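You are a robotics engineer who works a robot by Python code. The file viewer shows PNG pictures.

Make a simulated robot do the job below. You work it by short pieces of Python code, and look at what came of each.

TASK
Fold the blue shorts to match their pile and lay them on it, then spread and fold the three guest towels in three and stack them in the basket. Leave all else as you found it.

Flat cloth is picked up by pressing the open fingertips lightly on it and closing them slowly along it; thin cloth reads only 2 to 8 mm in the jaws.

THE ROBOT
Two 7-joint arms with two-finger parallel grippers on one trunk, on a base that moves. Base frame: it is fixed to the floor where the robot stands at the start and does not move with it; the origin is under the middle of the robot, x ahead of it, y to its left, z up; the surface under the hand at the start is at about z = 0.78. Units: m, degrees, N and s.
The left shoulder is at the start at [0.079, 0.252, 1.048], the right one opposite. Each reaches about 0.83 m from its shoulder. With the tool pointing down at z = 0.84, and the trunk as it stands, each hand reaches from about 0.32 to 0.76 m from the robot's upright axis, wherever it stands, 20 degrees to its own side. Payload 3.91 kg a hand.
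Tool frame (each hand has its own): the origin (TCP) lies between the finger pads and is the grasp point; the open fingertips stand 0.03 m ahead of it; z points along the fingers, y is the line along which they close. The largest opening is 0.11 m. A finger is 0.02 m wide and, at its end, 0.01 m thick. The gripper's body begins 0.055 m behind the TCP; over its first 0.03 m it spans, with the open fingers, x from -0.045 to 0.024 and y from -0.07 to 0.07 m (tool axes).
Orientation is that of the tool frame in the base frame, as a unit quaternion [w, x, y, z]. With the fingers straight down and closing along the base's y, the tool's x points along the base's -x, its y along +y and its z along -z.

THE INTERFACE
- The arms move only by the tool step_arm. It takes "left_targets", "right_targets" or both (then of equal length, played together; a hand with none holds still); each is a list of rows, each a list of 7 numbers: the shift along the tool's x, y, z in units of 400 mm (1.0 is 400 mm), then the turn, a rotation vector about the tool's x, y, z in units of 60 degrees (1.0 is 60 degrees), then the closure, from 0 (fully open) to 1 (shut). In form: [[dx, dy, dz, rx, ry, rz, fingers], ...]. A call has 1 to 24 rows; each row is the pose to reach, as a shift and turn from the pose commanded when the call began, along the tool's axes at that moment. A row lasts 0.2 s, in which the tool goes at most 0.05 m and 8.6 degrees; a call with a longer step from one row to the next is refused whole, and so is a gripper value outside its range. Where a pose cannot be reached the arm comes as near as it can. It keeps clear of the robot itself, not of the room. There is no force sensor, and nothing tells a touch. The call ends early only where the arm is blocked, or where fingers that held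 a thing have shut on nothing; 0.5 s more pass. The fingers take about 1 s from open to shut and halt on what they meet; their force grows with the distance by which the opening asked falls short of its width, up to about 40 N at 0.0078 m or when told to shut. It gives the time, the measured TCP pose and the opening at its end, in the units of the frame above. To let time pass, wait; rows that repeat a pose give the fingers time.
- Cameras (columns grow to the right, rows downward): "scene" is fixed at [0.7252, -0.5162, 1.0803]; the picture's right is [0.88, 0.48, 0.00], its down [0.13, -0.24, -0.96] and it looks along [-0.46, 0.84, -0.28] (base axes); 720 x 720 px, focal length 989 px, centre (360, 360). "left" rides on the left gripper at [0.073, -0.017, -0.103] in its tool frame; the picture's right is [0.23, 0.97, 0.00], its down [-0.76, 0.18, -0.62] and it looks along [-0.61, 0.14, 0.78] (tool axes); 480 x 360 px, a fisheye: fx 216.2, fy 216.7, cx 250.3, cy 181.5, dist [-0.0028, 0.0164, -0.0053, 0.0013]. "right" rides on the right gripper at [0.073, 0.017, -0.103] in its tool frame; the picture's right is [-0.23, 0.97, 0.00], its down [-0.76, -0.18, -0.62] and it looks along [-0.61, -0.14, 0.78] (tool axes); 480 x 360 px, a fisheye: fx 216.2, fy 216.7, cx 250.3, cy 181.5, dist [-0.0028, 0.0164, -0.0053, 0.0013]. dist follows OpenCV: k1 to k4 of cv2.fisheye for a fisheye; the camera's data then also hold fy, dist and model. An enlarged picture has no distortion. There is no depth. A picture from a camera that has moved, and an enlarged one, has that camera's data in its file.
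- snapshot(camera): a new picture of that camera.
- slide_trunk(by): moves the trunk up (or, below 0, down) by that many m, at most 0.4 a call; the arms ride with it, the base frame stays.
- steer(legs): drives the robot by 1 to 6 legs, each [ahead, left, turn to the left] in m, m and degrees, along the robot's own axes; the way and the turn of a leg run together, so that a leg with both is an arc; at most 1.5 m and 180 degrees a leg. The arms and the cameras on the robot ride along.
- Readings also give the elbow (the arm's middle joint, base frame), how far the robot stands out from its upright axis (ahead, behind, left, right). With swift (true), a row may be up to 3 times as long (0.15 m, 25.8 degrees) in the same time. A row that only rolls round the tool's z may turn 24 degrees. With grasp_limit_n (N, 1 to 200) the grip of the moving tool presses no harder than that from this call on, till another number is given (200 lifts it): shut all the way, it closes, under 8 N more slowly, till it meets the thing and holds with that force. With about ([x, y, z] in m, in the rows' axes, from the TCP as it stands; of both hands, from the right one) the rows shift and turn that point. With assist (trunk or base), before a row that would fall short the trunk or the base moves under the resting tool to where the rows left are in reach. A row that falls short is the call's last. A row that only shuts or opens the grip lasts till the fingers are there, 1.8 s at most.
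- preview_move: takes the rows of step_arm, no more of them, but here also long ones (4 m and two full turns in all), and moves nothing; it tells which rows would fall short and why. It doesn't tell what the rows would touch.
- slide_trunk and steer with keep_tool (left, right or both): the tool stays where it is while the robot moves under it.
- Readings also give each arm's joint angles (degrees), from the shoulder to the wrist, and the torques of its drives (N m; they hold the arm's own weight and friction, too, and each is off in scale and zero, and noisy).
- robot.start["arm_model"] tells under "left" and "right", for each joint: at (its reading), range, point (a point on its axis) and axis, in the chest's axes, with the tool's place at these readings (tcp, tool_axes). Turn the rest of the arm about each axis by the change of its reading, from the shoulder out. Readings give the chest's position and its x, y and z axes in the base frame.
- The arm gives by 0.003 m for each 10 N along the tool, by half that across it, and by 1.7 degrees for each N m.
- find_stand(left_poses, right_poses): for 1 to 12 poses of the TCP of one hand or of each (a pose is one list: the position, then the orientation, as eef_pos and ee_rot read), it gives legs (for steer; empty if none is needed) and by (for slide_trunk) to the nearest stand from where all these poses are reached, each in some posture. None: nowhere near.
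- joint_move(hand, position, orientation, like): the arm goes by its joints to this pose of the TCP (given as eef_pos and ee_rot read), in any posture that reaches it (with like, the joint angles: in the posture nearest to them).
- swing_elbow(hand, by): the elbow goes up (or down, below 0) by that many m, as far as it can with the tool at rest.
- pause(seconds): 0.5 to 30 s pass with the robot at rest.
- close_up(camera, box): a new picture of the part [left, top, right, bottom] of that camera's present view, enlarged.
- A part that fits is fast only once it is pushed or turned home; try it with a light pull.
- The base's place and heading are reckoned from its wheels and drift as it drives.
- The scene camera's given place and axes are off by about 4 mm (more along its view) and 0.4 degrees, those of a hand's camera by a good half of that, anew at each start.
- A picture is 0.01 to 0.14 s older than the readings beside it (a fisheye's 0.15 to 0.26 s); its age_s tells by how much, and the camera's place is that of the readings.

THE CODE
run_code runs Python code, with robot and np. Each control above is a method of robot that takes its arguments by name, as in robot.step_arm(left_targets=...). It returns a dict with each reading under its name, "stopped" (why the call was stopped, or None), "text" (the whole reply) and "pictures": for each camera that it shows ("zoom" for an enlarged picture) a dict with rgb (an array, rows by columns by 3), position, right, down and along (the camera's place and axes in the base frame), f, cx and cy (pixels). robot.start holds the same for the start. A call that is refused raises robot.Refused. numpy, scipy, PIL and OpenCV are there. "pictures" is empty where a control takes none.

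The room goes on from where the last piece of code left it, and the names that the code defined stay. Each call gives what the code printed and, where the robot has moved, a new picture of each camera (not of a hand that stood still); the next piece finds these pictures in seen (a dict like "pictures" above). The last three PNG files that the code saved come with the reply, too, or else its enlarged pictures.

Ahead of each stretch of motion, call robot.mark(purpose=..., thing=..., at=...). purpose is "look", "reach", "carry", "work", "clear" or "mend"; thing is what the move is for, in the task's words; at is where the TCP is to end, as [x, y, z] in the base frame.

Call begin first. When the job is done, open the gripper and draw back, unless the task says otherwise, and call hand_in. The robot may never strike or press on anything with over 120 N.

Request:
begin()

```text
The code runs in /workdir/runs/start0.
t: 0.0
left_eef_pos: [0.4008, 0.1569, 1.0167]
left_ee_rot: [0.002, -0.003, 1.0, -0.003]
left_width: 0.11
left_joint angles: [144.6, 41.9, -84.5, 120.5, 114.0, -98.2, 81.5]
left_joint torques: [15.02, -2.03, 9.2, -3.78, 0.03, 0.01, 0.03]
left_elbow: [0.3271, 0.452, 1.1492]
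right_eef_pos: [0.5123, -0.1413, 0.9238]
right_ee_rot: [0.004, -0.001, 1.0, 0.002]
right_width: 0.11
right_joint angles: [125.8, 33.9, -82.3, 101.9, -86.2, 98.2, -111.7]
right_joint torques: [19.8, -1.2, 7.36, -1.09, 0.17, 0.08, -0.1]
right_elbow: [0.371, -0.413, 1.0658]
trunk travel left (down, up): [-0.31, 0.204]
robot x, y, heading: [-0.0005, -0.0011, 0.0]
stands out: [0.56, 0.31, 0.52, 0.48]
chest position: [0.0624, -0.0, 1.0589]
chest axes: [[0.8379, 0.0, -0.5458], [0.0, 1.0, 0.0], [0.5458, 0.0, 0.8379]]
at 0 s; pictures: scene, right, left
```

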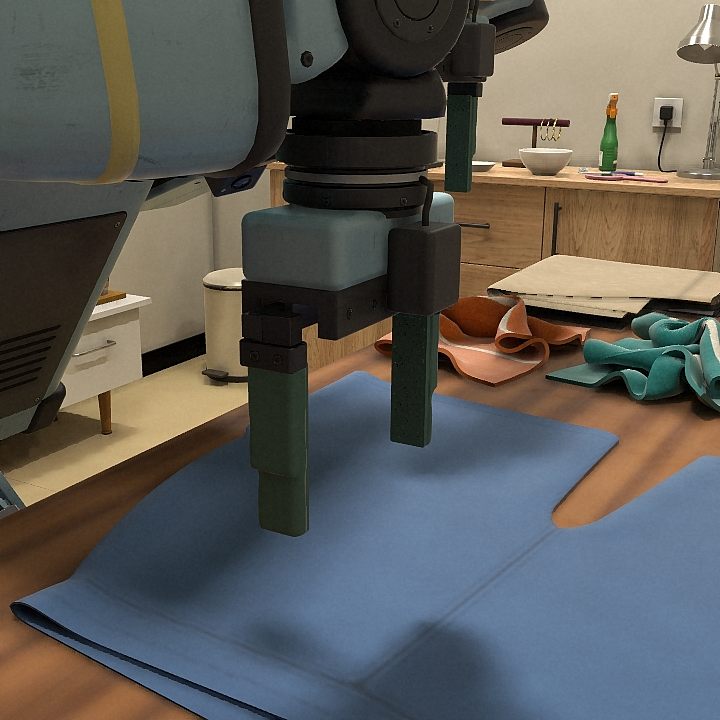

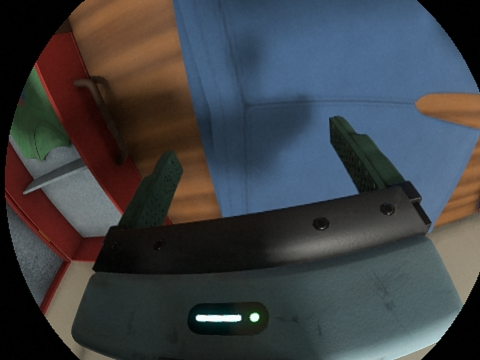

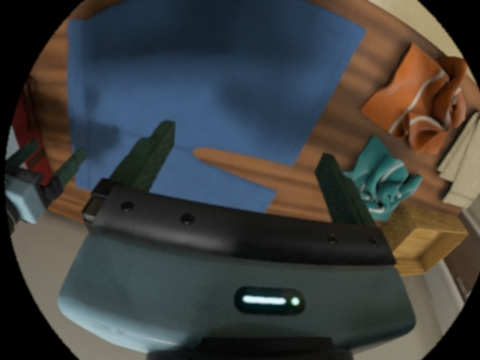

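```python
import numpy as np, cv2, json
from PIL import Image
print(robot.start.keys())
for k,v in robot.start['pictures'].items():
    print(k,{kk:(vv if kk!='rgb' else vv.shape) for kk,vv in v.items()})
print(robot.start['arm_model'])
print(robot.start['text'])
for k in ['left','right']:
    im=Image.fromarray(robot.start['pictures'][k]['rgb']).resize((1440,1080),Image.LANCZOS); im.save(f'{k}0.png')
```

```text
dict_keys(['stopped', 'text', 't', 'left_eef_pos', 'left_ee_rot', 'left_width', 'left_joint angles', 'left_joint torques', 'left_elbow', 'right_eef_pos', 'right_ee_rot', 'right_width', 'right_joint angles', 'right_joint torques', 'right_elbow', 'trunk travel left (down, up)', 'robot x, y, heading', 'stands out', 'chest position', 'chest axes', 'pictures', 'arm_model'])
scene {'position': array([ 0.7252, -0.5162,  1.0803]), 'right': array([0.8756, 0.483 , 0.    ]), 'down': array([ 0.1348, -0.2444, -0.9602]), 'along': array([-0.4638,  0.8408, -0.2792]), 'f': 989.1, 'cx': 360.0, 'cy': 360.0, 'age_s': 0.044, 'rgb': (720, 720, 3)}
right {'position': array([ 0.4384, -0.1249,  1.0259]), 'right': array([0.2264, 0.9741, 0.0051]), 'down': array([ 0.7585, -0.1797,  0.6264]), 'along': array([ 0.611 , -0.138 , -0.7795]), 'f': 216.2, 'cx': 250.3, 'cy': 181.5, 'fy': 216.7, 'dist': array([-0.0028,  0.0164, -0.0053,  0.0013]), 'model': 'fisheye', 'age_s': 0.222, 'rgb': (360, 480, 3)}
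left {'position': array([0.3282, 0.1403, 1.1197]), 'right': array([-0.2326,  0.9725, -0.0041]), 'down': array([0.7603, 0.1845, 0.6228]), 'along': array([ 0.6065,  0.1418, -0.7823]), 'f': 216.2, 'cx': 250.3, 'cy': 181.5, 'fy': 216.7, 'dist': array([-0.0028,  0.0164, -0.0053,  0.0013]), 'model': 'fisheye', 'age_s': 0.24, 'rgb': (360, 480, 3)}
{'left': {'at': [144.62, 41.94, -84.5, 120.51, 114.0, -98.23, 81.5], 'range': [[-66.0, 170.0], [-23.0, 147.0], [-147.0, 147.0], [2.0, 144.0], [-164.0, 164.0], [-115.0, 115.0], [-172.0, 172.0]], 'point': [[0.02, 0.182, 0.0], [0.02, 0.252, 0.0], [0.063, 0.3187, 0.0606], [0.1725, 0.4522, 0.2198], [0.1928, 0.3621, 0.2649], [0.2024, 0.158, 0.3082], [0.2326, 0.1577, 0.2622]], 'axis': [[0.0, -1.0, 0.0], [-0.8154, 0.0, 0.579], [-0.4307, -0.6683, -0.6065], [0.8487, -0.0713, -0.524], [-0.0458, 0.9772, -0.2072], [-0.8266, -0.1535, -0.5415], [-0.5486, 0.005, 0.8361]], 'slides': [False, False, False, False, False, False, False], 'tcp': [0.3067, 0.157, 0.1494], 'tool_axes': [[-0.8361, -0.0058, -0.5486], [-0.0021, 1.0, -0.0074], [0.5486, -0.005, -0.8361]]}, 'right': {'at': [125.79, 33.93, -82.31, 101.9, -86.23, 98.19, -111.68], 'range': [[-66.0, 170.0], [-23.0, 147.0], [-147.0, 147.0], [2.0, 144.0], [-164.0, 164.0], [-115.0, 115.0], [-172.0, 172.0]], 'point': [[0.02, -0.182, 0.0], [0.02, -0.252, 0.0], [0.0872, -0.3077, 0.0484], [0.2551, -0.4131, 0.1745], [0.2991, -0.334, 0.2231], [0.3459, -0.1419, 0.2905], [0.3763, -0.1417, 0.2447]], 'axis': [[0.0, -1.0, 0.0], [0.5848, 0.0, -0.8112], [0.673, -0.5582, 0.4852], [-0.6402, -0.1111, 0.7602], [0.2237, 0.9197, 0.3228], [-0.7755, 0.3686, -0.5127], [0.5526, 0.0032, -0.8335]], 'slides': [False, False, False, False, False, False, False], 'tcp': [0.4509, -0.1413, 0.1322], 'tool_axes': [[-0.8335, -0.001, -0.5526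], [-0.0026, 1.0, 0.0021], [0.5526, 0.0032, -0.8335]]}}
t: 0.0
left_eef_pos: [0.4008, 0.1569, 1.0167]
left_ee_rot: [0.002, -0.003, 1.0, -0.003]
left_width: 0.11
left_joint angles: [144.6, 41.9, -84.5, 120.5, 114.0, -98.2, 81.5]
left_joint torques: [15.02, -2.03, 9.2, -3.78, 0.03, 0.01, 0.03]
left_elbow: [0.3271, 0.452, 1.1492]
right_eef_pos: [0.5123, -0.1413, 0.9238]
right_ee_rot: [0.004, -0.001, 1.0, 0.002]
right_width: 0.11
right_joint angles: [125.8, 33.9, -82.3, 101.9, -86.2, 98.2, -111.7]
right_joint torques: [19.8, -1.2, 7.36, -1.09, 0.17, 0.08, -0.1]
right_elbow: [0.371, -0.413, 1.0658]
trunk travel left (down, up): [-0.31, 0.204]
robot x, y, heading: [-0.0005, -0.0011, 0.0]
stands out: [0.56, 0.31, 0.52, 0.48]
chest position: [0.0624, -0.0, 1.0589]
chest axes: [[0.8379, 0.0, -0.5458], [0.0, 1.0, 0.0], [0.5458, 0.0, 0.8379]]
at 0 s; pictures: left0.png, right0.png
```

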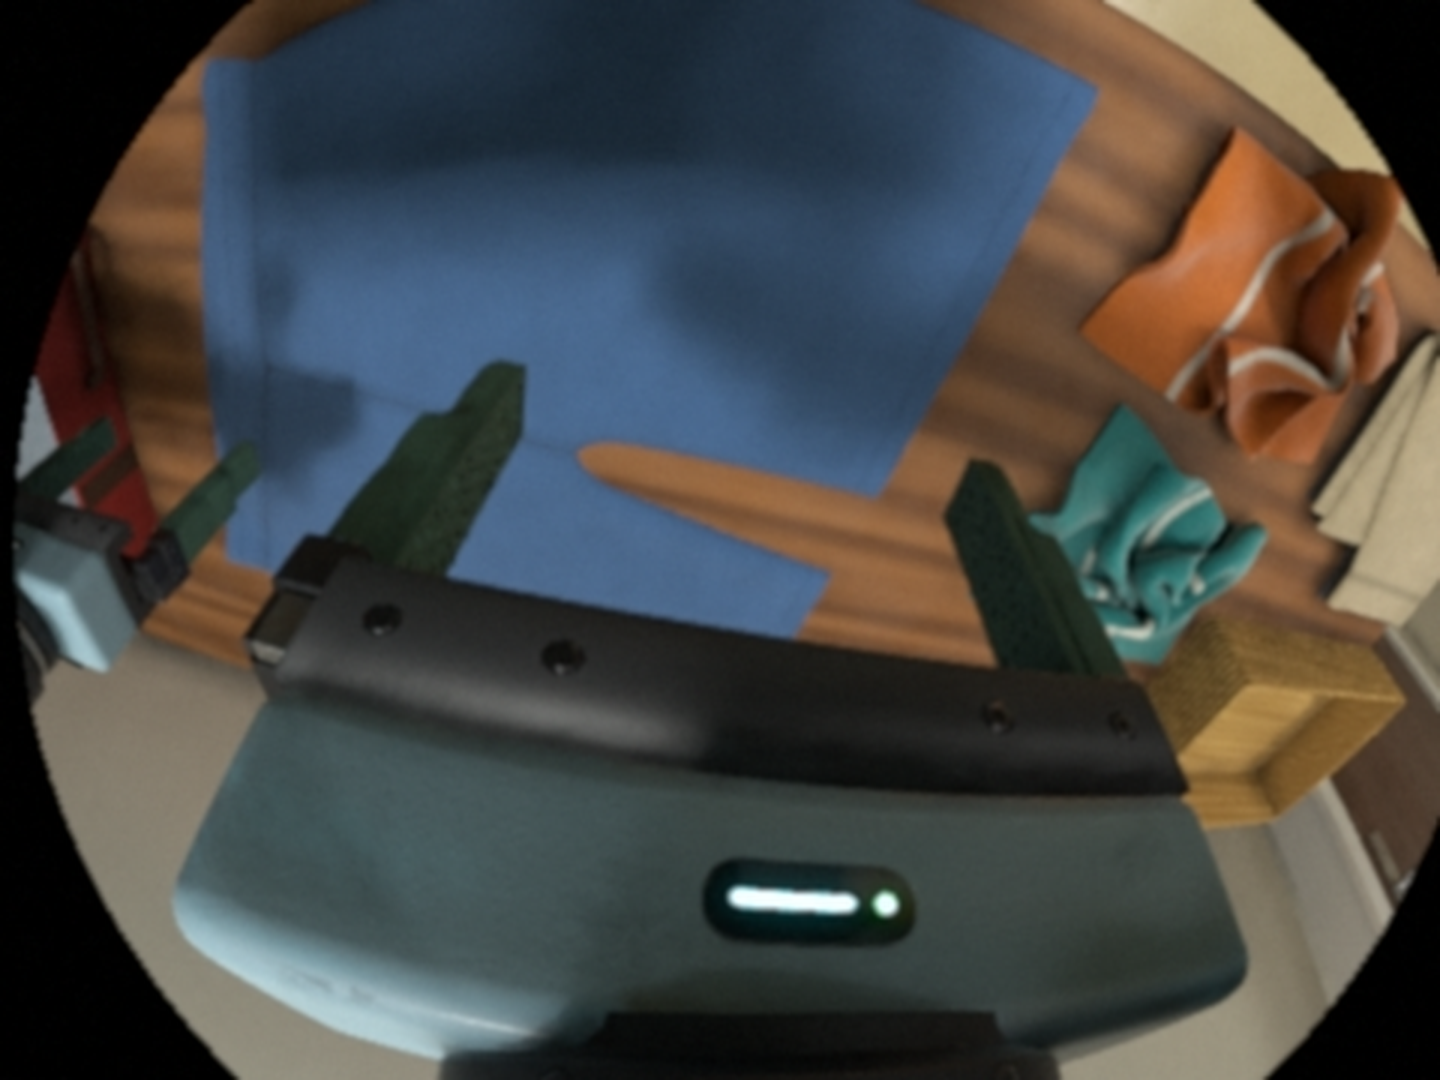

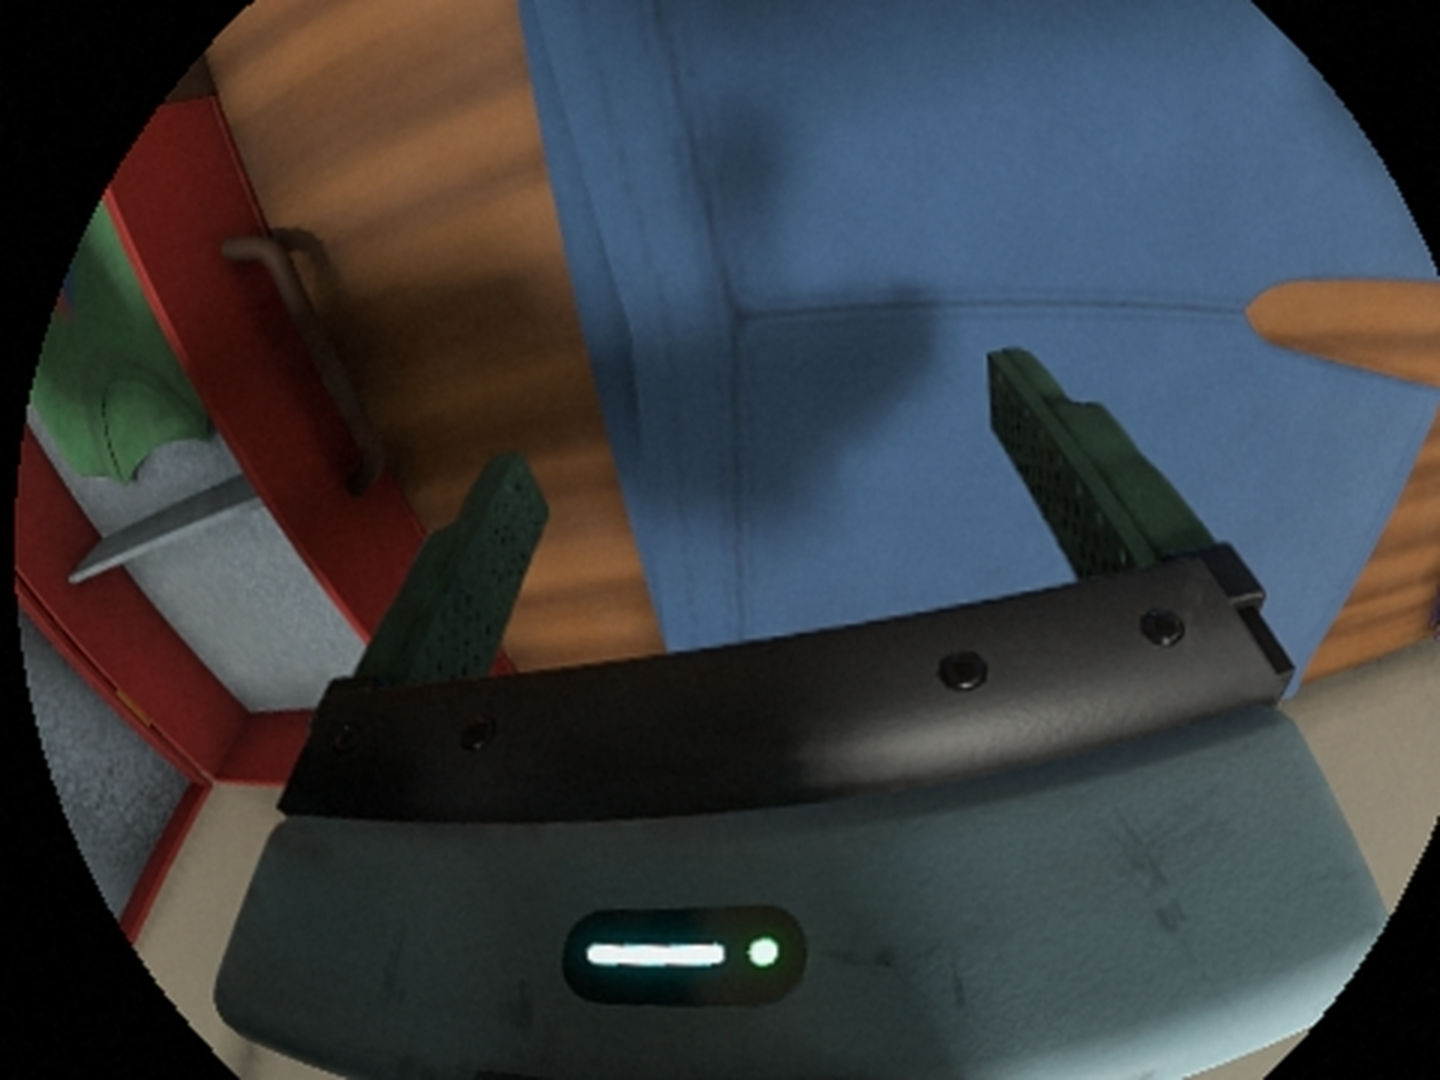

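```python
from scipy.spatial.transform import Rotation as Rot
def cam_R(p): return np.stack([p['right'],p['down'],p['along']])
def project(p,P):
    P=np.asarray(P,float); X=(P-p['position'])@cam_R(p).T
    if p.get('model')=='fisheye':
        r=np.hypot(X[...,0],X[...,1]); th=np.arctan2(r,X[...,2]); k=p['dist']
        thd=th*(1+k[0]*th**2+k[1]*th**4+k[2]*th**6+k[3]*th**8)
        s=thd/np.maximum(r,1e-9)
        u=p['cx']+p['f']*X[...,0]*s; v=p['cy']+p.get('fy',p['f'])*X[...,1]*s
        u=np.where(th<1.5,u,-1e4)
    else:
        z=np.maximum(X[...,2],1e-6)
        u=p['cx']+p['f']*X[...,0]/z; v=p['cy']+p.get('fy',p['f'])*X[...,1]/z
    return np.stack([u,v],-1)
def ray(p,u,v):
    a=(u-p['cx'])/p['f']; b=(v-p['cy'])/p.get('fy',p['f'])
    if p.get('model')=='fisheye':
        thd=np.hypot(a,b); k=p['dist']; th=thd
        for i in range(20):
            th=thd/(1+k[0]*th**2+k[1]*th**4+k[2]*th**6+k[3]*th**8)
        d=np.array([a/max(thd,1e-9)*np.sin(th),b/max(thd,1e-9)*np.sin(th),np.cos(th)])
    else:
        d=np.array([a,b,1.]); d/=np.linalg.norm(d)
    return d@cam_R(p)
def onz(p,u,v,z=0.78):
    d=ray(p,u,v); t=(z-p['position'][2])/d[2]; return p['position']+t*d
def tri(obs):
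    A=np.zeros((3,3)); b=np.zeros(3)
    for p,u,v in obs:
        d=ray(p,u,v); M=np.eye(3)-np.outer(d,d); A+=M; b+=M@p['position']
    X=np.linalg.solve(A,b)
    res=[np.linalg.norm(np.cross(X-p['position'],ray(p,u,v))) for p,u,v in obs]
    return X,np.round(res,4)
def ortho(p,x0,x1,y0,y1,z=0.78,res=0.001,grid=0.05,name=None,label=True):
    # top view: up = +x, left = +y
    xs=np.arange(x1,x0,-res); ys=np.arange(y1,y0,-res)
    X,Y=np.meshgrid(xs,ys,indexing='ij'); P=np.stack([X,Y,np.full_like(X,z)],-1)
    uv=project(p,P).astype(np.float32)
    im=cv2.remap(np.ascontiguousarray(p['rgb']),uv[...,0],uv[...,1],cv2.INTER_CUBIC,borderValue=(0,0,0))
    if grid:
        ov=im.copy()
        for x in np.arange(np.ceil(x0/grid)*grid,x1,grid):
            r=int(round((x1-x)/res)); cv2.line(ov,(0,r),(im.shape[1],r),(255,255,255),1)
        for y in np.arange(np.ceil(y0/grid)*grid,y1,grid):
            c=int(round((y1-y)/res)); cv2.line(ov,(c,0),(c,im.shape[0]),(255,255,255),1)
        im=cv2.addWeighted(im,0.78,ov,0.22,0)
        if label:
          for x in np.arange(np.ceil(x0/grid)*grid,x1,grid):
            r=int(round((x1-x)/res)); cv2.putText(im,f'{x:.2f}',(2,r-2),0,0.4,(255,255,0),1)
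          for y in np.arange(np.ceil(y0/grid)*grid,y1,grid):
            c=int(round((y1-y)/res)); cv2.putText(im,f'{y:.2f}',(c+1,12),0,0.38,(255,255,0),1)
    if name: Image.fromarray(im).save(name)
    return im
S=robot.start['pictures']
ortho(S['left'],0.1,1.1,-0.6,1.0,res=0.0012,grid=0.1,name='oL.png')
ortho(S['right'],0.1,1.1,-0.8,0.6,res=0.0012,grid=0.1,name='oR.png')
ortho(S['scene'],0.1,1.1,-0.6,1.0,res=0.0012,grid=0.1,name='oS.png')
```

```text
at 0 s; pictures: oL.png, oR.png, oS.png
```

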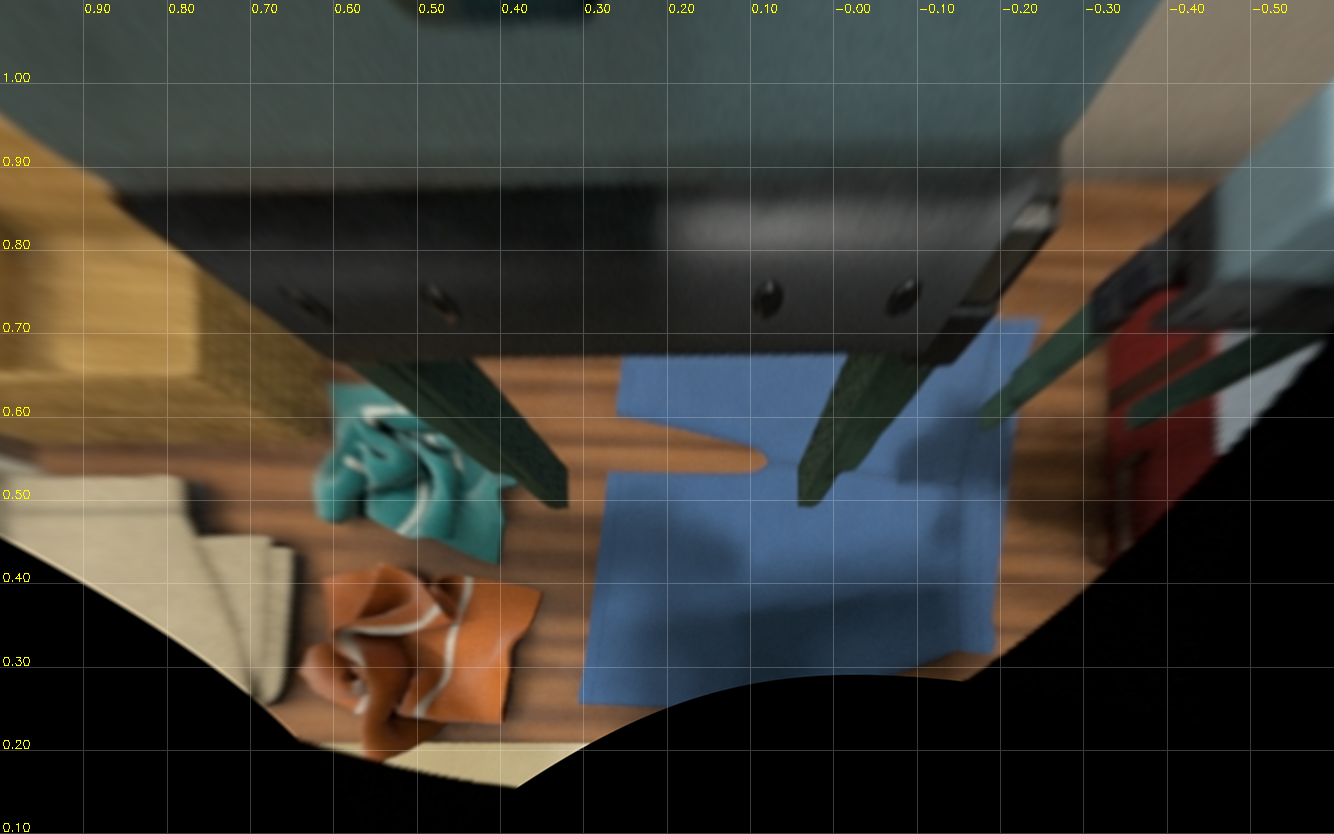

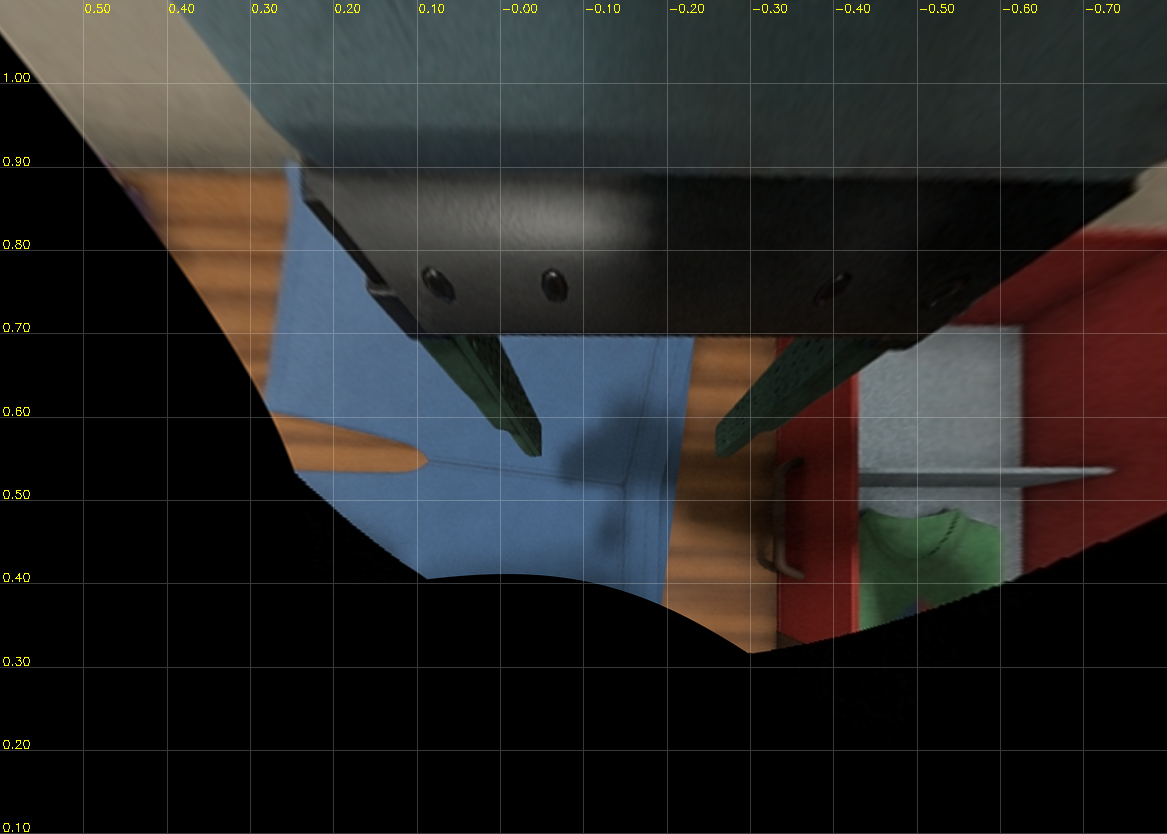

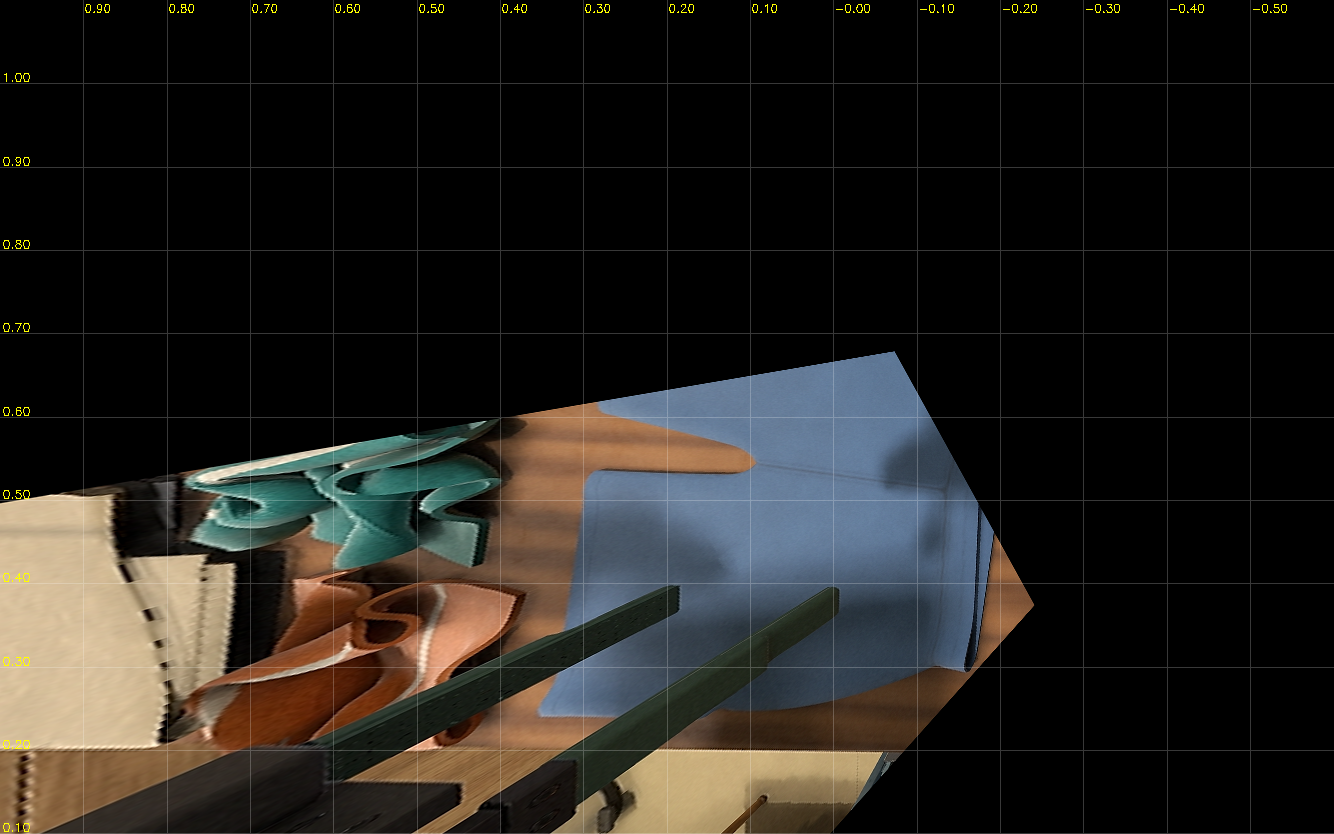

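```python
r=robot.close_up(camera='scene',box=[480,200,720,440]); zs1=r['pictures']['zoom']
print({k:(v if k!='rgb' else v.shape) for k,v in zs1.items()})
r=robot.close_up(camera='left',box=[340,60,480,290]); zl1=r['pictures']['zoom']
print({k:(v if k!='rgb' else v.shape) for k,v in zl1.items()})
r=robot.close_up(camera='scene',box=[480,230,600,350]); zs2=r['pictures']['zoom']
```

```text
{'position': array([ 0.7252, -0.5162,  1.0803]), 'right': array([0.8756, 0.483 , 0.    ]), 'down': array([ 0.1348, -0.2444, -0.9602]), 'along': array([-0.4638,  0.8408, -0.2792]), 'f': 2967.3, 'cx': -360.0, 'cy': 480.0, 'age_s': 0.044, 'rgb': (720, 720, 3)}
{'position': array([0.3282, 0.1403, 1.1197]), 'right': array([-0.2326,  0.9725, -0.0041]), 'down': array([0.7603, 0.1845, 0.6228]), 'along': array([ 0.6065,  0.1418, -0.7823]), 'f': 111.9, 'cx': 239.8, 'cy': 239.8, 'age_s': 0.24, 'rgb': (480, 480, 3)}
at 0 s; pictures: 002_zoom.png, 003_zoom.png, 004_zoom.png
```

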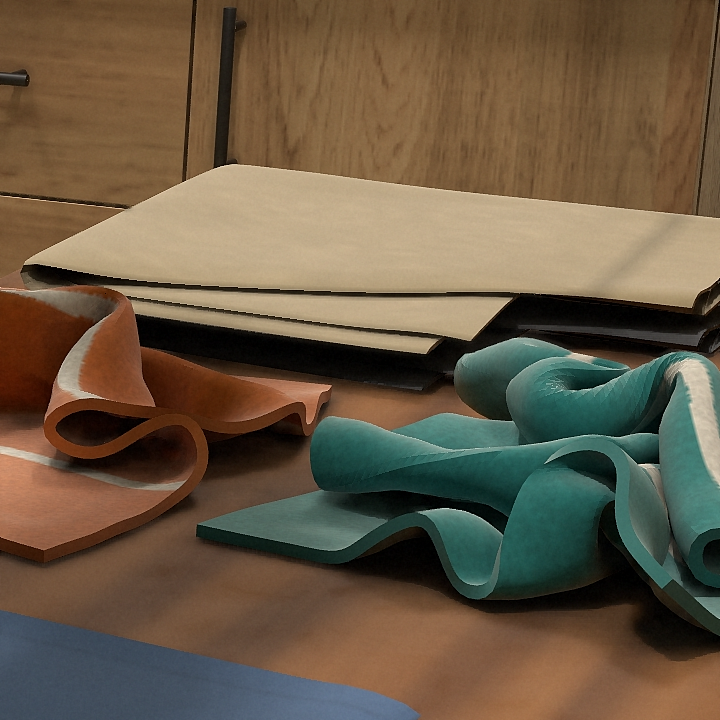

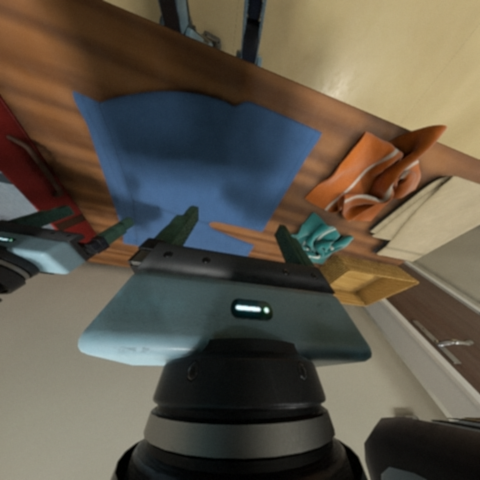

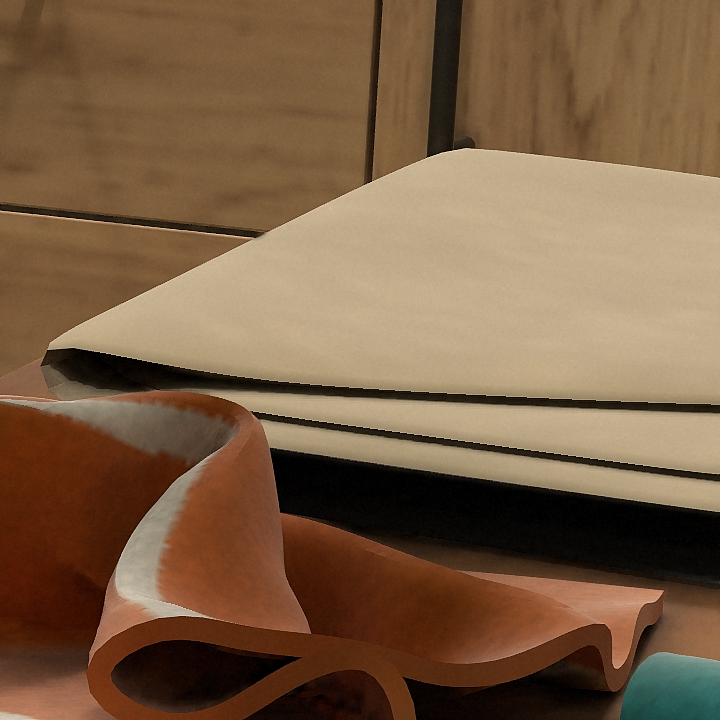

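```python
ortho(zl1,0.0,1.1,-0.6,1.3,res=0.0014,grid=0.1,name='oLw.png')
r=robot.close_up(camera='left',box=[410,100,470,220]); zl2=r['pictures']['zoom']
print({k:(v if k!='rgb' else v.shape) for k,v in zl2.items()})
Image.fromarray(zl2['rgb']).save('z2.png')
r=robot.close_up(camera='scene',box=[600,230,720,350]); zs3=r['pictures']['zoom']
Image.fromarray(zs3['rgb']).save('z3.png')
```

```text
{'position': array([0.3282, 0.1403, 1.1197]), 'right': array([-0.2326,  0.9725, -0.0041]), 'down': array([0.7603, 0.1845, 0.6228]), 'along': array([ 0.6065,  0.1418, -0.7823]), 'f': 524.3, 'cx': -448.5, 'cy': 332.4, 'age_s': 0.24, 'rgb': (480, 480, 3)}
at 0 s; pictures: oLw.png, z2.png, z3.png
```

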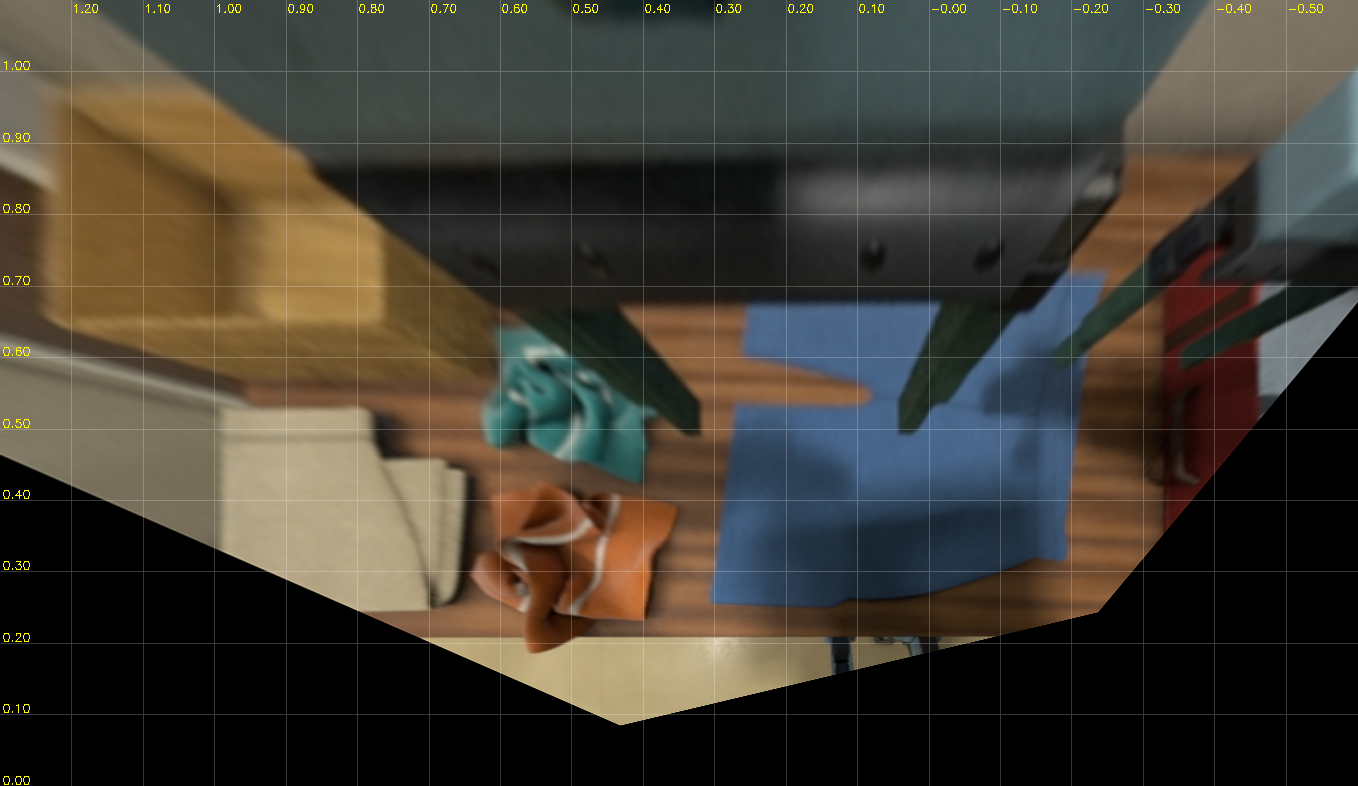

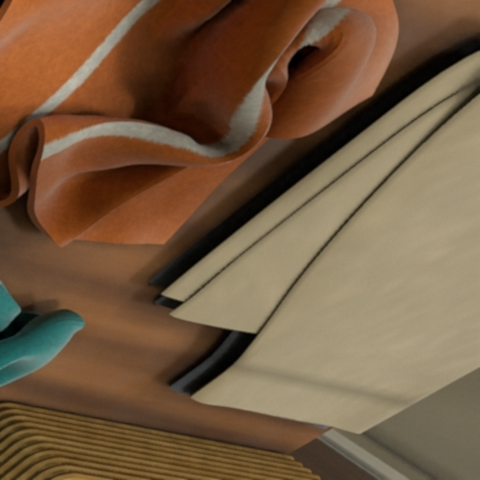

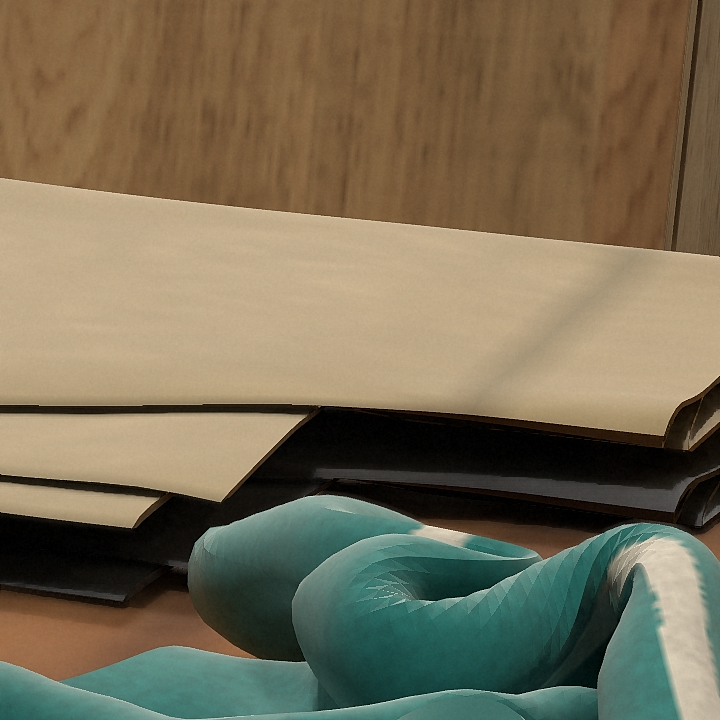

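```python
print('waist outer',tri([(zs3,665,432),(zl2,192,399)]))
print('hem upper',tri([(zs3,221,500),(zl2,170,315)]))
print('hem lower',tri([(zs3,134,527),(zl2,160,294)]))
print('dark hem',tri([(zs3,127,603),(zl2,150,284)]))
Ss=S['scene']; Sl=S['left']; Sr=S['right']
print('crotch',tri([(Ss,553,520),(Sl,579/3,455/3),(Sr,1246/3,314/3)]))
print('near leg inner hem',tri([(Ss,619,438),(Sl,879/3,496/3)]))
print('near leg outer hem',tri([(Ss,357,371),(Sl,1098/3,90/3)]))
print('near waist',tri([(Ss,11,605),(Sl,208/3,60/3)]))
print('far leg inner hem',tri([(Ss,706,456),(Sl,829/3,573/3)]))
print('waist seam',tri([(Ss,357,684),(Sr,741/3,317/3)]))
r=robot.close_up(camera='right',box=[380,60,480,290]); zr1=r['pictures']['zoom']
print({k:(v if k!='rgb' else v.shape) for k,v in zr1.items()})
r=robot.close_up(camera='right',box=[0,0,140,300]); zr2=r['pictures']['zoom']
r=robot.close_up(camera='right',box=[400,170,480,250]); zr3=r['pictures']['zoom']
```

```text
waist outer (array([0.52221443, 0.76037166, 0.79932159]), array([0.0044, 0.0044]))
hem upper (array([0.45444288, 0.65711324, 0.79862921]), array([0.0048, 0.0048]))
hem lower (array([0.44207321, 0.63647623, 0.79579234]), array([0.0053, 0.0053]))
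dark hem (array([0.44092236, 0.64348245, 0.77932789]), array([0.0041, 0.0041]))
crotch (array([0.54426065, 0.0823632 , 0.78860091]), array([0.0012, 0.0018, 0.0021]))
near leg inner hem (array([0.53595696, 0.27359026, 0.78218429]), array([0.0034, 0.0034]))
near leg outer hem (array([0.26505182, 0.30152687, 0.79581532]), array([0.005, 0.005]))
near waist (array([ 0.31612399, -0.1771543 ,  0.79279246]), array([0.0015, 0.0015]))
far leg inner hem (array([0.60754734, 0.26279988, 0.78218099]), array([0.005, 0.005]))
waist seam (array([ 0.51716626, -0.14478244,  0.78897215]), array([0.0013, 0.0013]))
{'position': array([ 0.4384, -0.1249,  1.0259]), 'right': array([0.2264, 0.9741, 0.0051]), 'down': array([ 0.7585, -0.1797,  0.6264]), 'along': array([ 0.611 , -0.138 , -0.7795]), 'f': 111.9, 'cx': 239.8, 'cy': 239.8, 'age_s': 0.222, 'rgb': (480, 480, 3)}
at 0 s; pictures: 007_zoom.png, 008_zoom.png, 009_zoom.png
```

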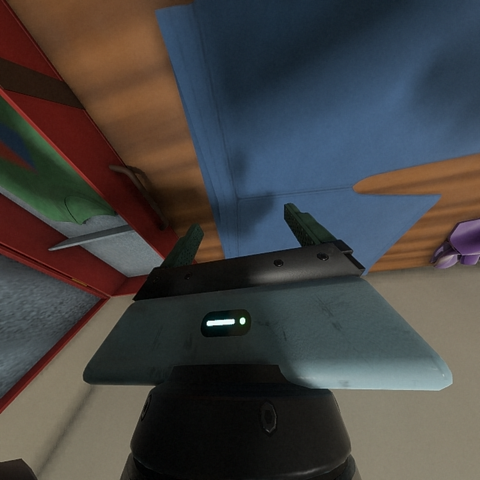

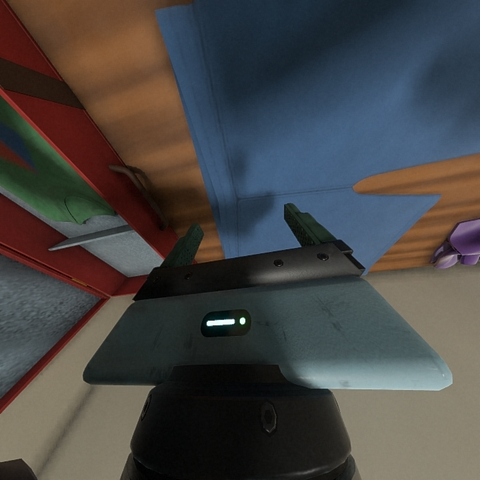

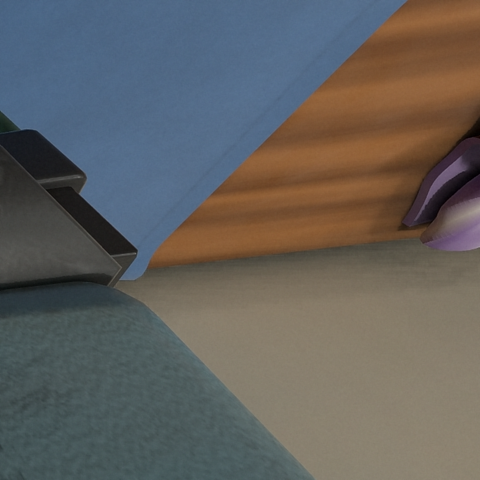

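```python
ortho(zr1,0.15,1.0,-0.7,0.7,z=0.787,res=0.001,grid=0.05,name='oRw.png')
print(onz(zr3,140,278,0.79), onz(zr3,140,278,0.80), onz(zr3,150,268,0.78), onz(zr3,420,240,0.78))
r=robot.close_up(camera='scene',box=[0,540,240,720]); zs4=r['pictures']['zoom']
Image.fromarray(zs4['rgb']).save('z4.png')
r=robot.close_up(camera='scene',box=[300,280,660,560]); zs5=r['pictures']['zoom']
Image.fromarray(zs5['rgb']).save('z5.png')
```

```text
[0.88969147 0.24455167 0.79      ] [0.87056085 0.2288903  0.8       ] [0.89350814 0.26182178 0.78      ] [0.90189708 0.46581903 0.78      ]
at 0 s; pictures: oRw.png, z4.png, z5.png
```

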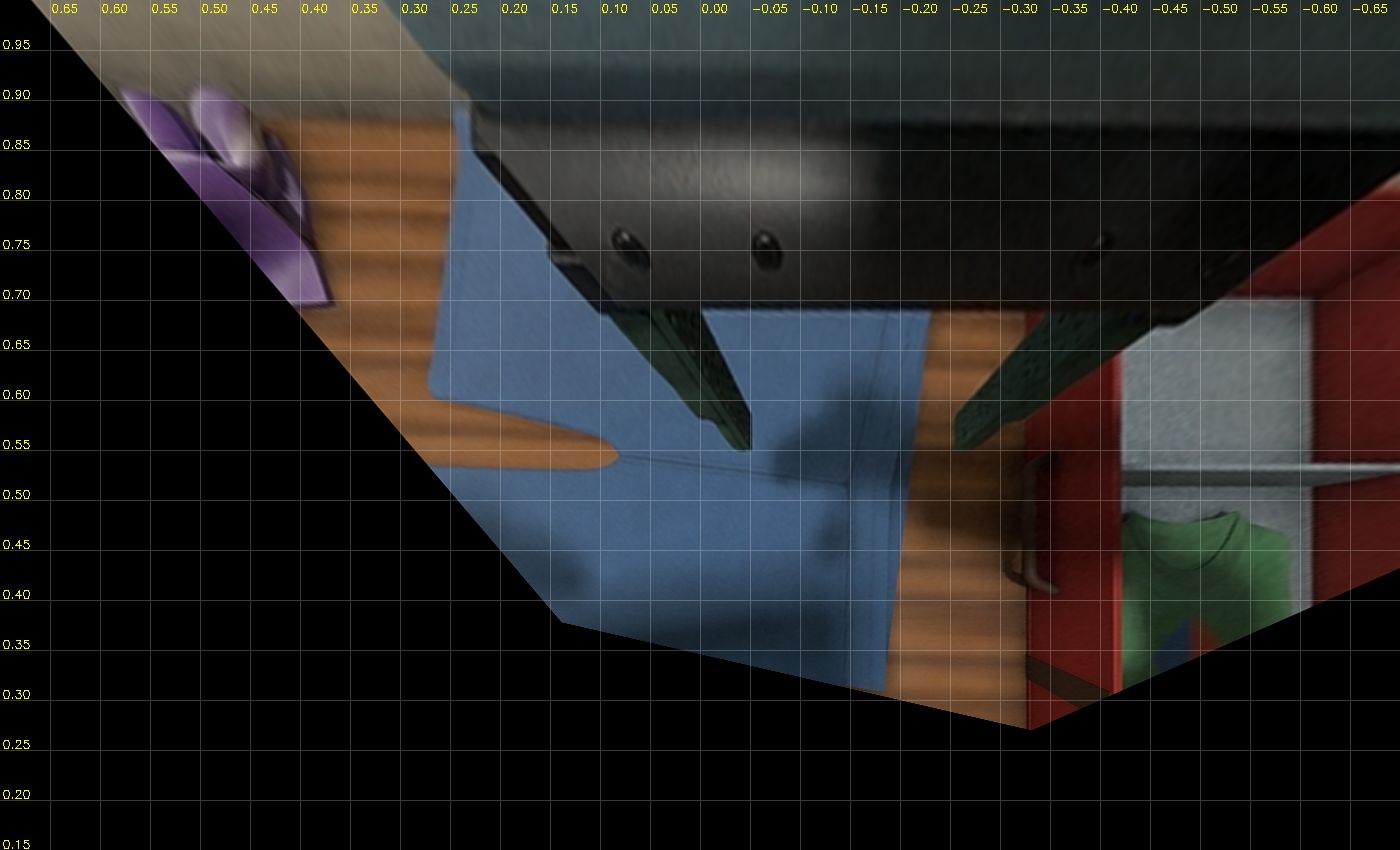

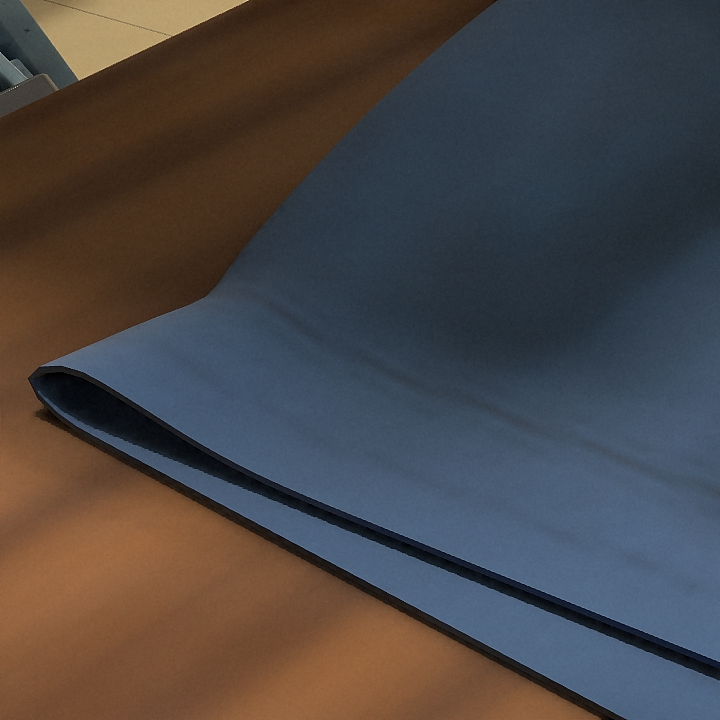

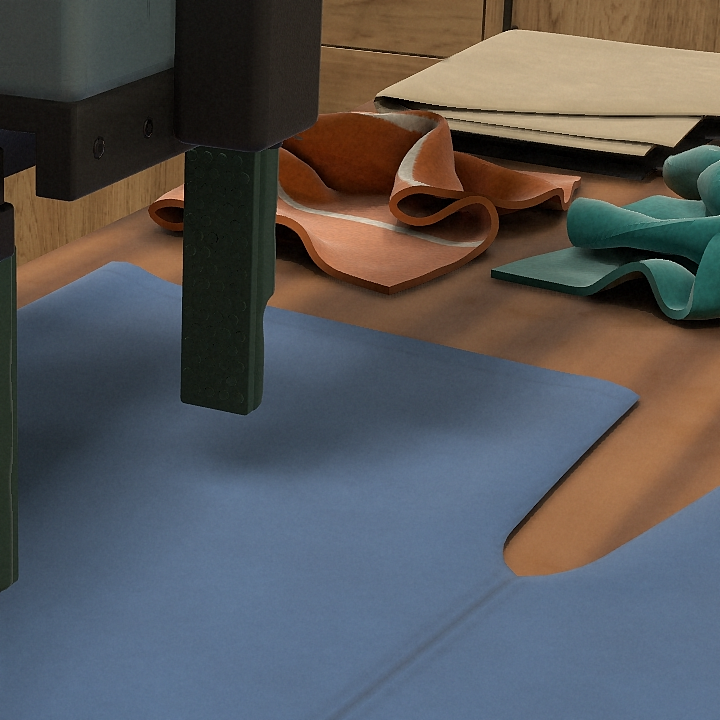

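```python
def q2R(q): return Rot.from_quat([q[1],q[2],q[3],q[0]])
def R2q(R):
    x,y,z,w=R.as_quat(); return [float(w),float(x),float(y),float(z)]
RD=Rot.from_matrix(np.array([[-1,0,0],[0,1,0],[0,0,-1.]]))
def ori(yaw=0,pitch=0,roll=0):
    # yaw about base z; pitch>0: fingers lean toward the hand's "ahead" (away from camera side); roll>0: fingers lean to hand's left
    return Rot.from_euler('z',yaw,degrees=True)*Rot.from_euler('y',-pitch,degrees=True)*Rot.from_euler('x',roll,degrees=True)*RD
print(ori(0,30).apply([0,0,1]),ori(0,0,30).apply([0,0,1]))
def pose(p,R): return [float(v) for v in p]+R2q(R)
for yaw,pitch in [(0,0),(0,20),(0,35),(-90,0),(90,0)]:
    for p in [(0.85,0.22,0.82),(0.80,0.22,0.82),(0.29,0.27,0.81)]:
        r=robot.find_stand(left_poses=[pose(p,ori(yaw,pitch))])
        print(yaw,pitch,p,r['text'][:200])
```

```text
[ 0.5        0.        -0.8660254] [ 0.         0.5       -0.8660254]
0 0 (0.85, 0.22, 0.82) legs: [[0.15, 0.0, 0.0], [0.0, 0.0, -30.0]]
by: 0.1
0 0 (0.8, 0.22, 0.82) legs: [[0.15, 0.0, 0.0], [0.0, 0.0, -30.0]]
by: 0.1
0 0 (0.29, 0.27, 0.81) legs: []
by: 0.1
0 20 (0.85, 0.22, 0.82) legs: [[0.075, 0.0, 0.0], [0.0, 0.0, -30.0]]
by: 0.0
0 20 (0.8, 0.22, 0.82) legs: [[0.15, 0.0, 0.0]]
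by: 0.0
0 20 (0.29, 0.27, 0.81) legs: []
by: 0.2
0 35 (0.85, 0.22, 0.82) legs: [[0.15, 0.0, 0.0]]
by: 0.0
0 35 (0.8, 0.22, 0.82) legs: [[0.15, 0.0, 0.0]]
by: 0.0
0 35 (0.29, 0.27, 0.81) legs: []
by: 0.2
-90 0 (0.85, 0.22, 0.82) legs: [[0.15, 0.0, 0.0], [0.0, 0.0, -30.0]]
by: 0.1
-90 0 (0.8, 0.22, 0.82) legs: [[0.15, 0.0, 0.0], [0.0, 0.0, -30.0]]
by: 0.1
-90 0 (0.29, 0.27, 0.81) legs: []
by: 0.1
90 0 (0.85, 0.22, 0.82) legs: [[0.15, 0.0, 0.0], [0.0, 0.0, -30.0]]
by: 0.1
90 0 (0.8, 0.22, 0.82) legs: [[0.15, 0.0, 0.0], [0.0, 0.0, -30.0]]
by: 0.1
90 0 (0.29, 0.27, 0.81) legs: []
by: 0.1
at 0 s; pictures: scene
```

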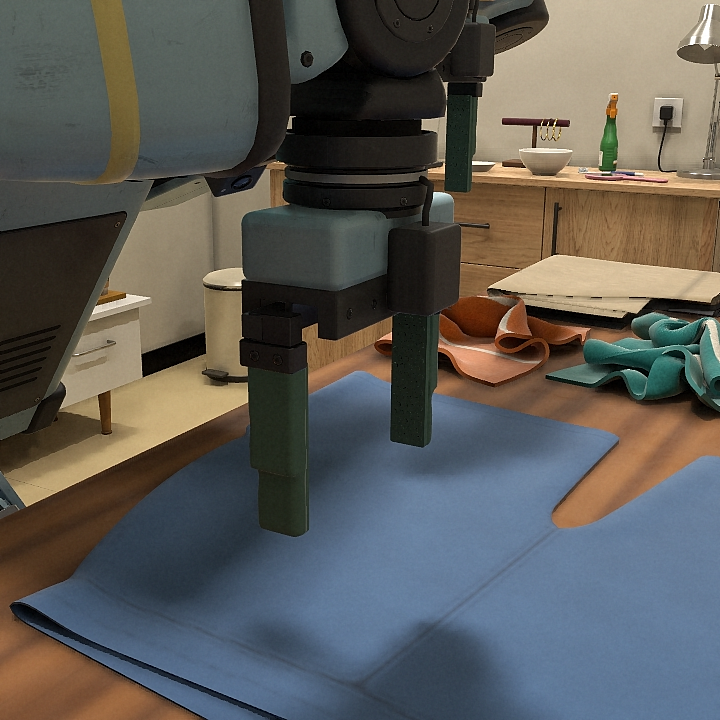

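```python
from scipy.optimize import least_squares
from scipy.spatial.transform import Slerp
AM=robot.start['arm_model']
last=dict(robot.start)
def fk(h,q,chest=None,full=False):
    m=AM[h]; R=np.eye(3); t=np.zeros(3); pts=[]
    for i in range(7):
        a=np.array(m['axis'][i]); a/=np.linalg.norm(a); p=np.array(m['point'][i])
        pts.append(R@p+t)
        Ri=Rot.from_rotvec(a*np.radians(q[i]-m['at'][i])).as_matrix()
        t=R@(p-Ri@p)+t; R=R@Ri
    P=R@np.array(m['tcp'])+t; A=R@np.array(m['tool_axes']).T
    cp,cA=chest if chest is not None else (np.array(last['chest position']),np.array(last['chest axes']).T)
    if full: return cA@P+cp,cA@A,[cA@x+cp for x in pts]
    return cA@P+cp,cA@A
print(fk('left',last['left_joint angles'],full=True))
def ik(h,p,R,q0=None,chest=None,w=0.002):
    q0=np.array(last[h+'_joint angles'] if q0 is None else q0,float); rg=np.array(AM[h]['range'])
    Rm=R.as_matrix()
    def f(q):
        P,A=fk(h,q,chest); e=Rot.from_matrix(A@Rm.T).as_rotvec()
        return np.r_[(P-p)*10,e*2,w*np.radians(q-q0)*5]
    s=least_squares(f,np.clip(q0,rg[:,0]+2.1,rg[:,1]-2.1),bounds=(rg[:,0]+2,rg[:,1]-2),max_nfev=60)
    e=f(s.x); return s.x,np.linalg.norm(e[:3])/10,np.degrees(np.linalg.norm(e[3:6])/2)
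for yaw,pitch in [(0,0),(0,20),(0,35),(-90,0),(90,0)]:
    for p in [(0.85,0.22,0.82),(0.75,0.22,0.82),(0.7,0.22,0.82),(0.29,0.27,0.81)]:
        q,e,a=ik('left',np.array(p),ori(yaw,pitch)); print(yaw,pitch,p,np.round(q),round(e,3),round(a,1))
```

```text
(array([0.40091381, 0.15670261, 1.01657027]), array([[-0.99999771, -0.00530682,  0.00304474],
       [-0.0053079 ,  1.00000099, -0.00533692],
       [-0.00304543, -0.00538806, -0.99999323]]), [array([0.079158, 0.182   , 1.047984]), array([0.079158, 0.252   , 1.047984]), array([0.14831601, 0.31864811, 1.07528429]), array([0.32706977, 0.4520132 , 1.14888468]), array([0.36866004, 0.36188787, 1.17556279]), array([0.40024783, 0.15776666, 1.20655558]), array([0.40042998, 0.15744811, 1.15152907])])
0 0 (0.85, 0.22, 0.82) [117.   2. -64.  11.  62. -71.   8.] 0.071 18.0
0 0 (0.75, 0.22, 0.82) [119.   2. -80.  11.  79. -83.   8.] 0.016 4.3
0 0 (0.7, 0.22, 0.82) [122.  16. -99.  39.  97. -84.  23.] 0.0 0.0
0 0 (0.29, 0.27, 0.81) [ 154.   62. -139.  142.   90.  -68.   72.] 0.026 7.1
0 20 (0.85, 0.22, 0.82) [116.   2. -71.  11.  66. -58.   9.] 0.04 8.9
0 20 (0.75, 0.22, 0.82) [ 123.   20. -101.   48.   87.  -64.   31.] 0.0 0.0
0 20 (0.7, 0.22, 0.82) [ 125.   30. -102.   70.   81.  -65.   44.] 0.0 0.0
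0 20 (0.29, 0.27, 0.81) [ 158.   63. -145.  142.   77.  -61.   75.] 0.062 16.0
0 35 (0.85, 0.22, 0.82) [115.   2. -77.  11.  69. -47.  11.] 0.016 3.1
0 35 (0.75, 0.22, 0.82) [ 124.   28. -105.   67.   69.  -51.   51.] 0.0 0.0
0 35 (0.7, 0.22, 0.82) [ 124.   35. -104.   83.   61.  -56.   61.] 0.0 0.0
0 35 (0.29, 0.27, 0.81) [ 154.   76. -145.  142.   62.  -55.   68.] 0.09 21.0
-90 0 (0.85, 0.22, 0.82) [118.   3. -81.  11.  78. -69. -82.] 0.071 18.0
-90 0 (0.75, 0.22, 0.82) [119.   2. -79.  11.  78. -84. -82.] 0.016 4.3
-90 0 (0.7, 0.22, 0.82) [122.  16. -98.  39.  96. -84. -67.] 0.0 0.0
-90 0 (0.29, 0.27, 0.81) [ 154.   62. -138.  142.   90.  -68.  -18.] 0.026 7.1
90 0 (0.85, 0.22, 0.82) [118.   2. -70.  11.  68. -70.  98.] 0.071 18.0
90 0 (0.75, 0.22, 0.82) [119.   2. -79.  11.  79. -83.  98.] 0.016 4.3
90 0 (0.7, 0.22, 0.82) [ 123.   16. -101.   39.   98.  -83.  113.] 0.0 0.0
90 0 (0.29, 0.27, 0.81) [ 155.   62. -139.  142.   90.  -68.  162.] 0.026 7.1
at 0 s; pictures: none, as the robot has not moved
```

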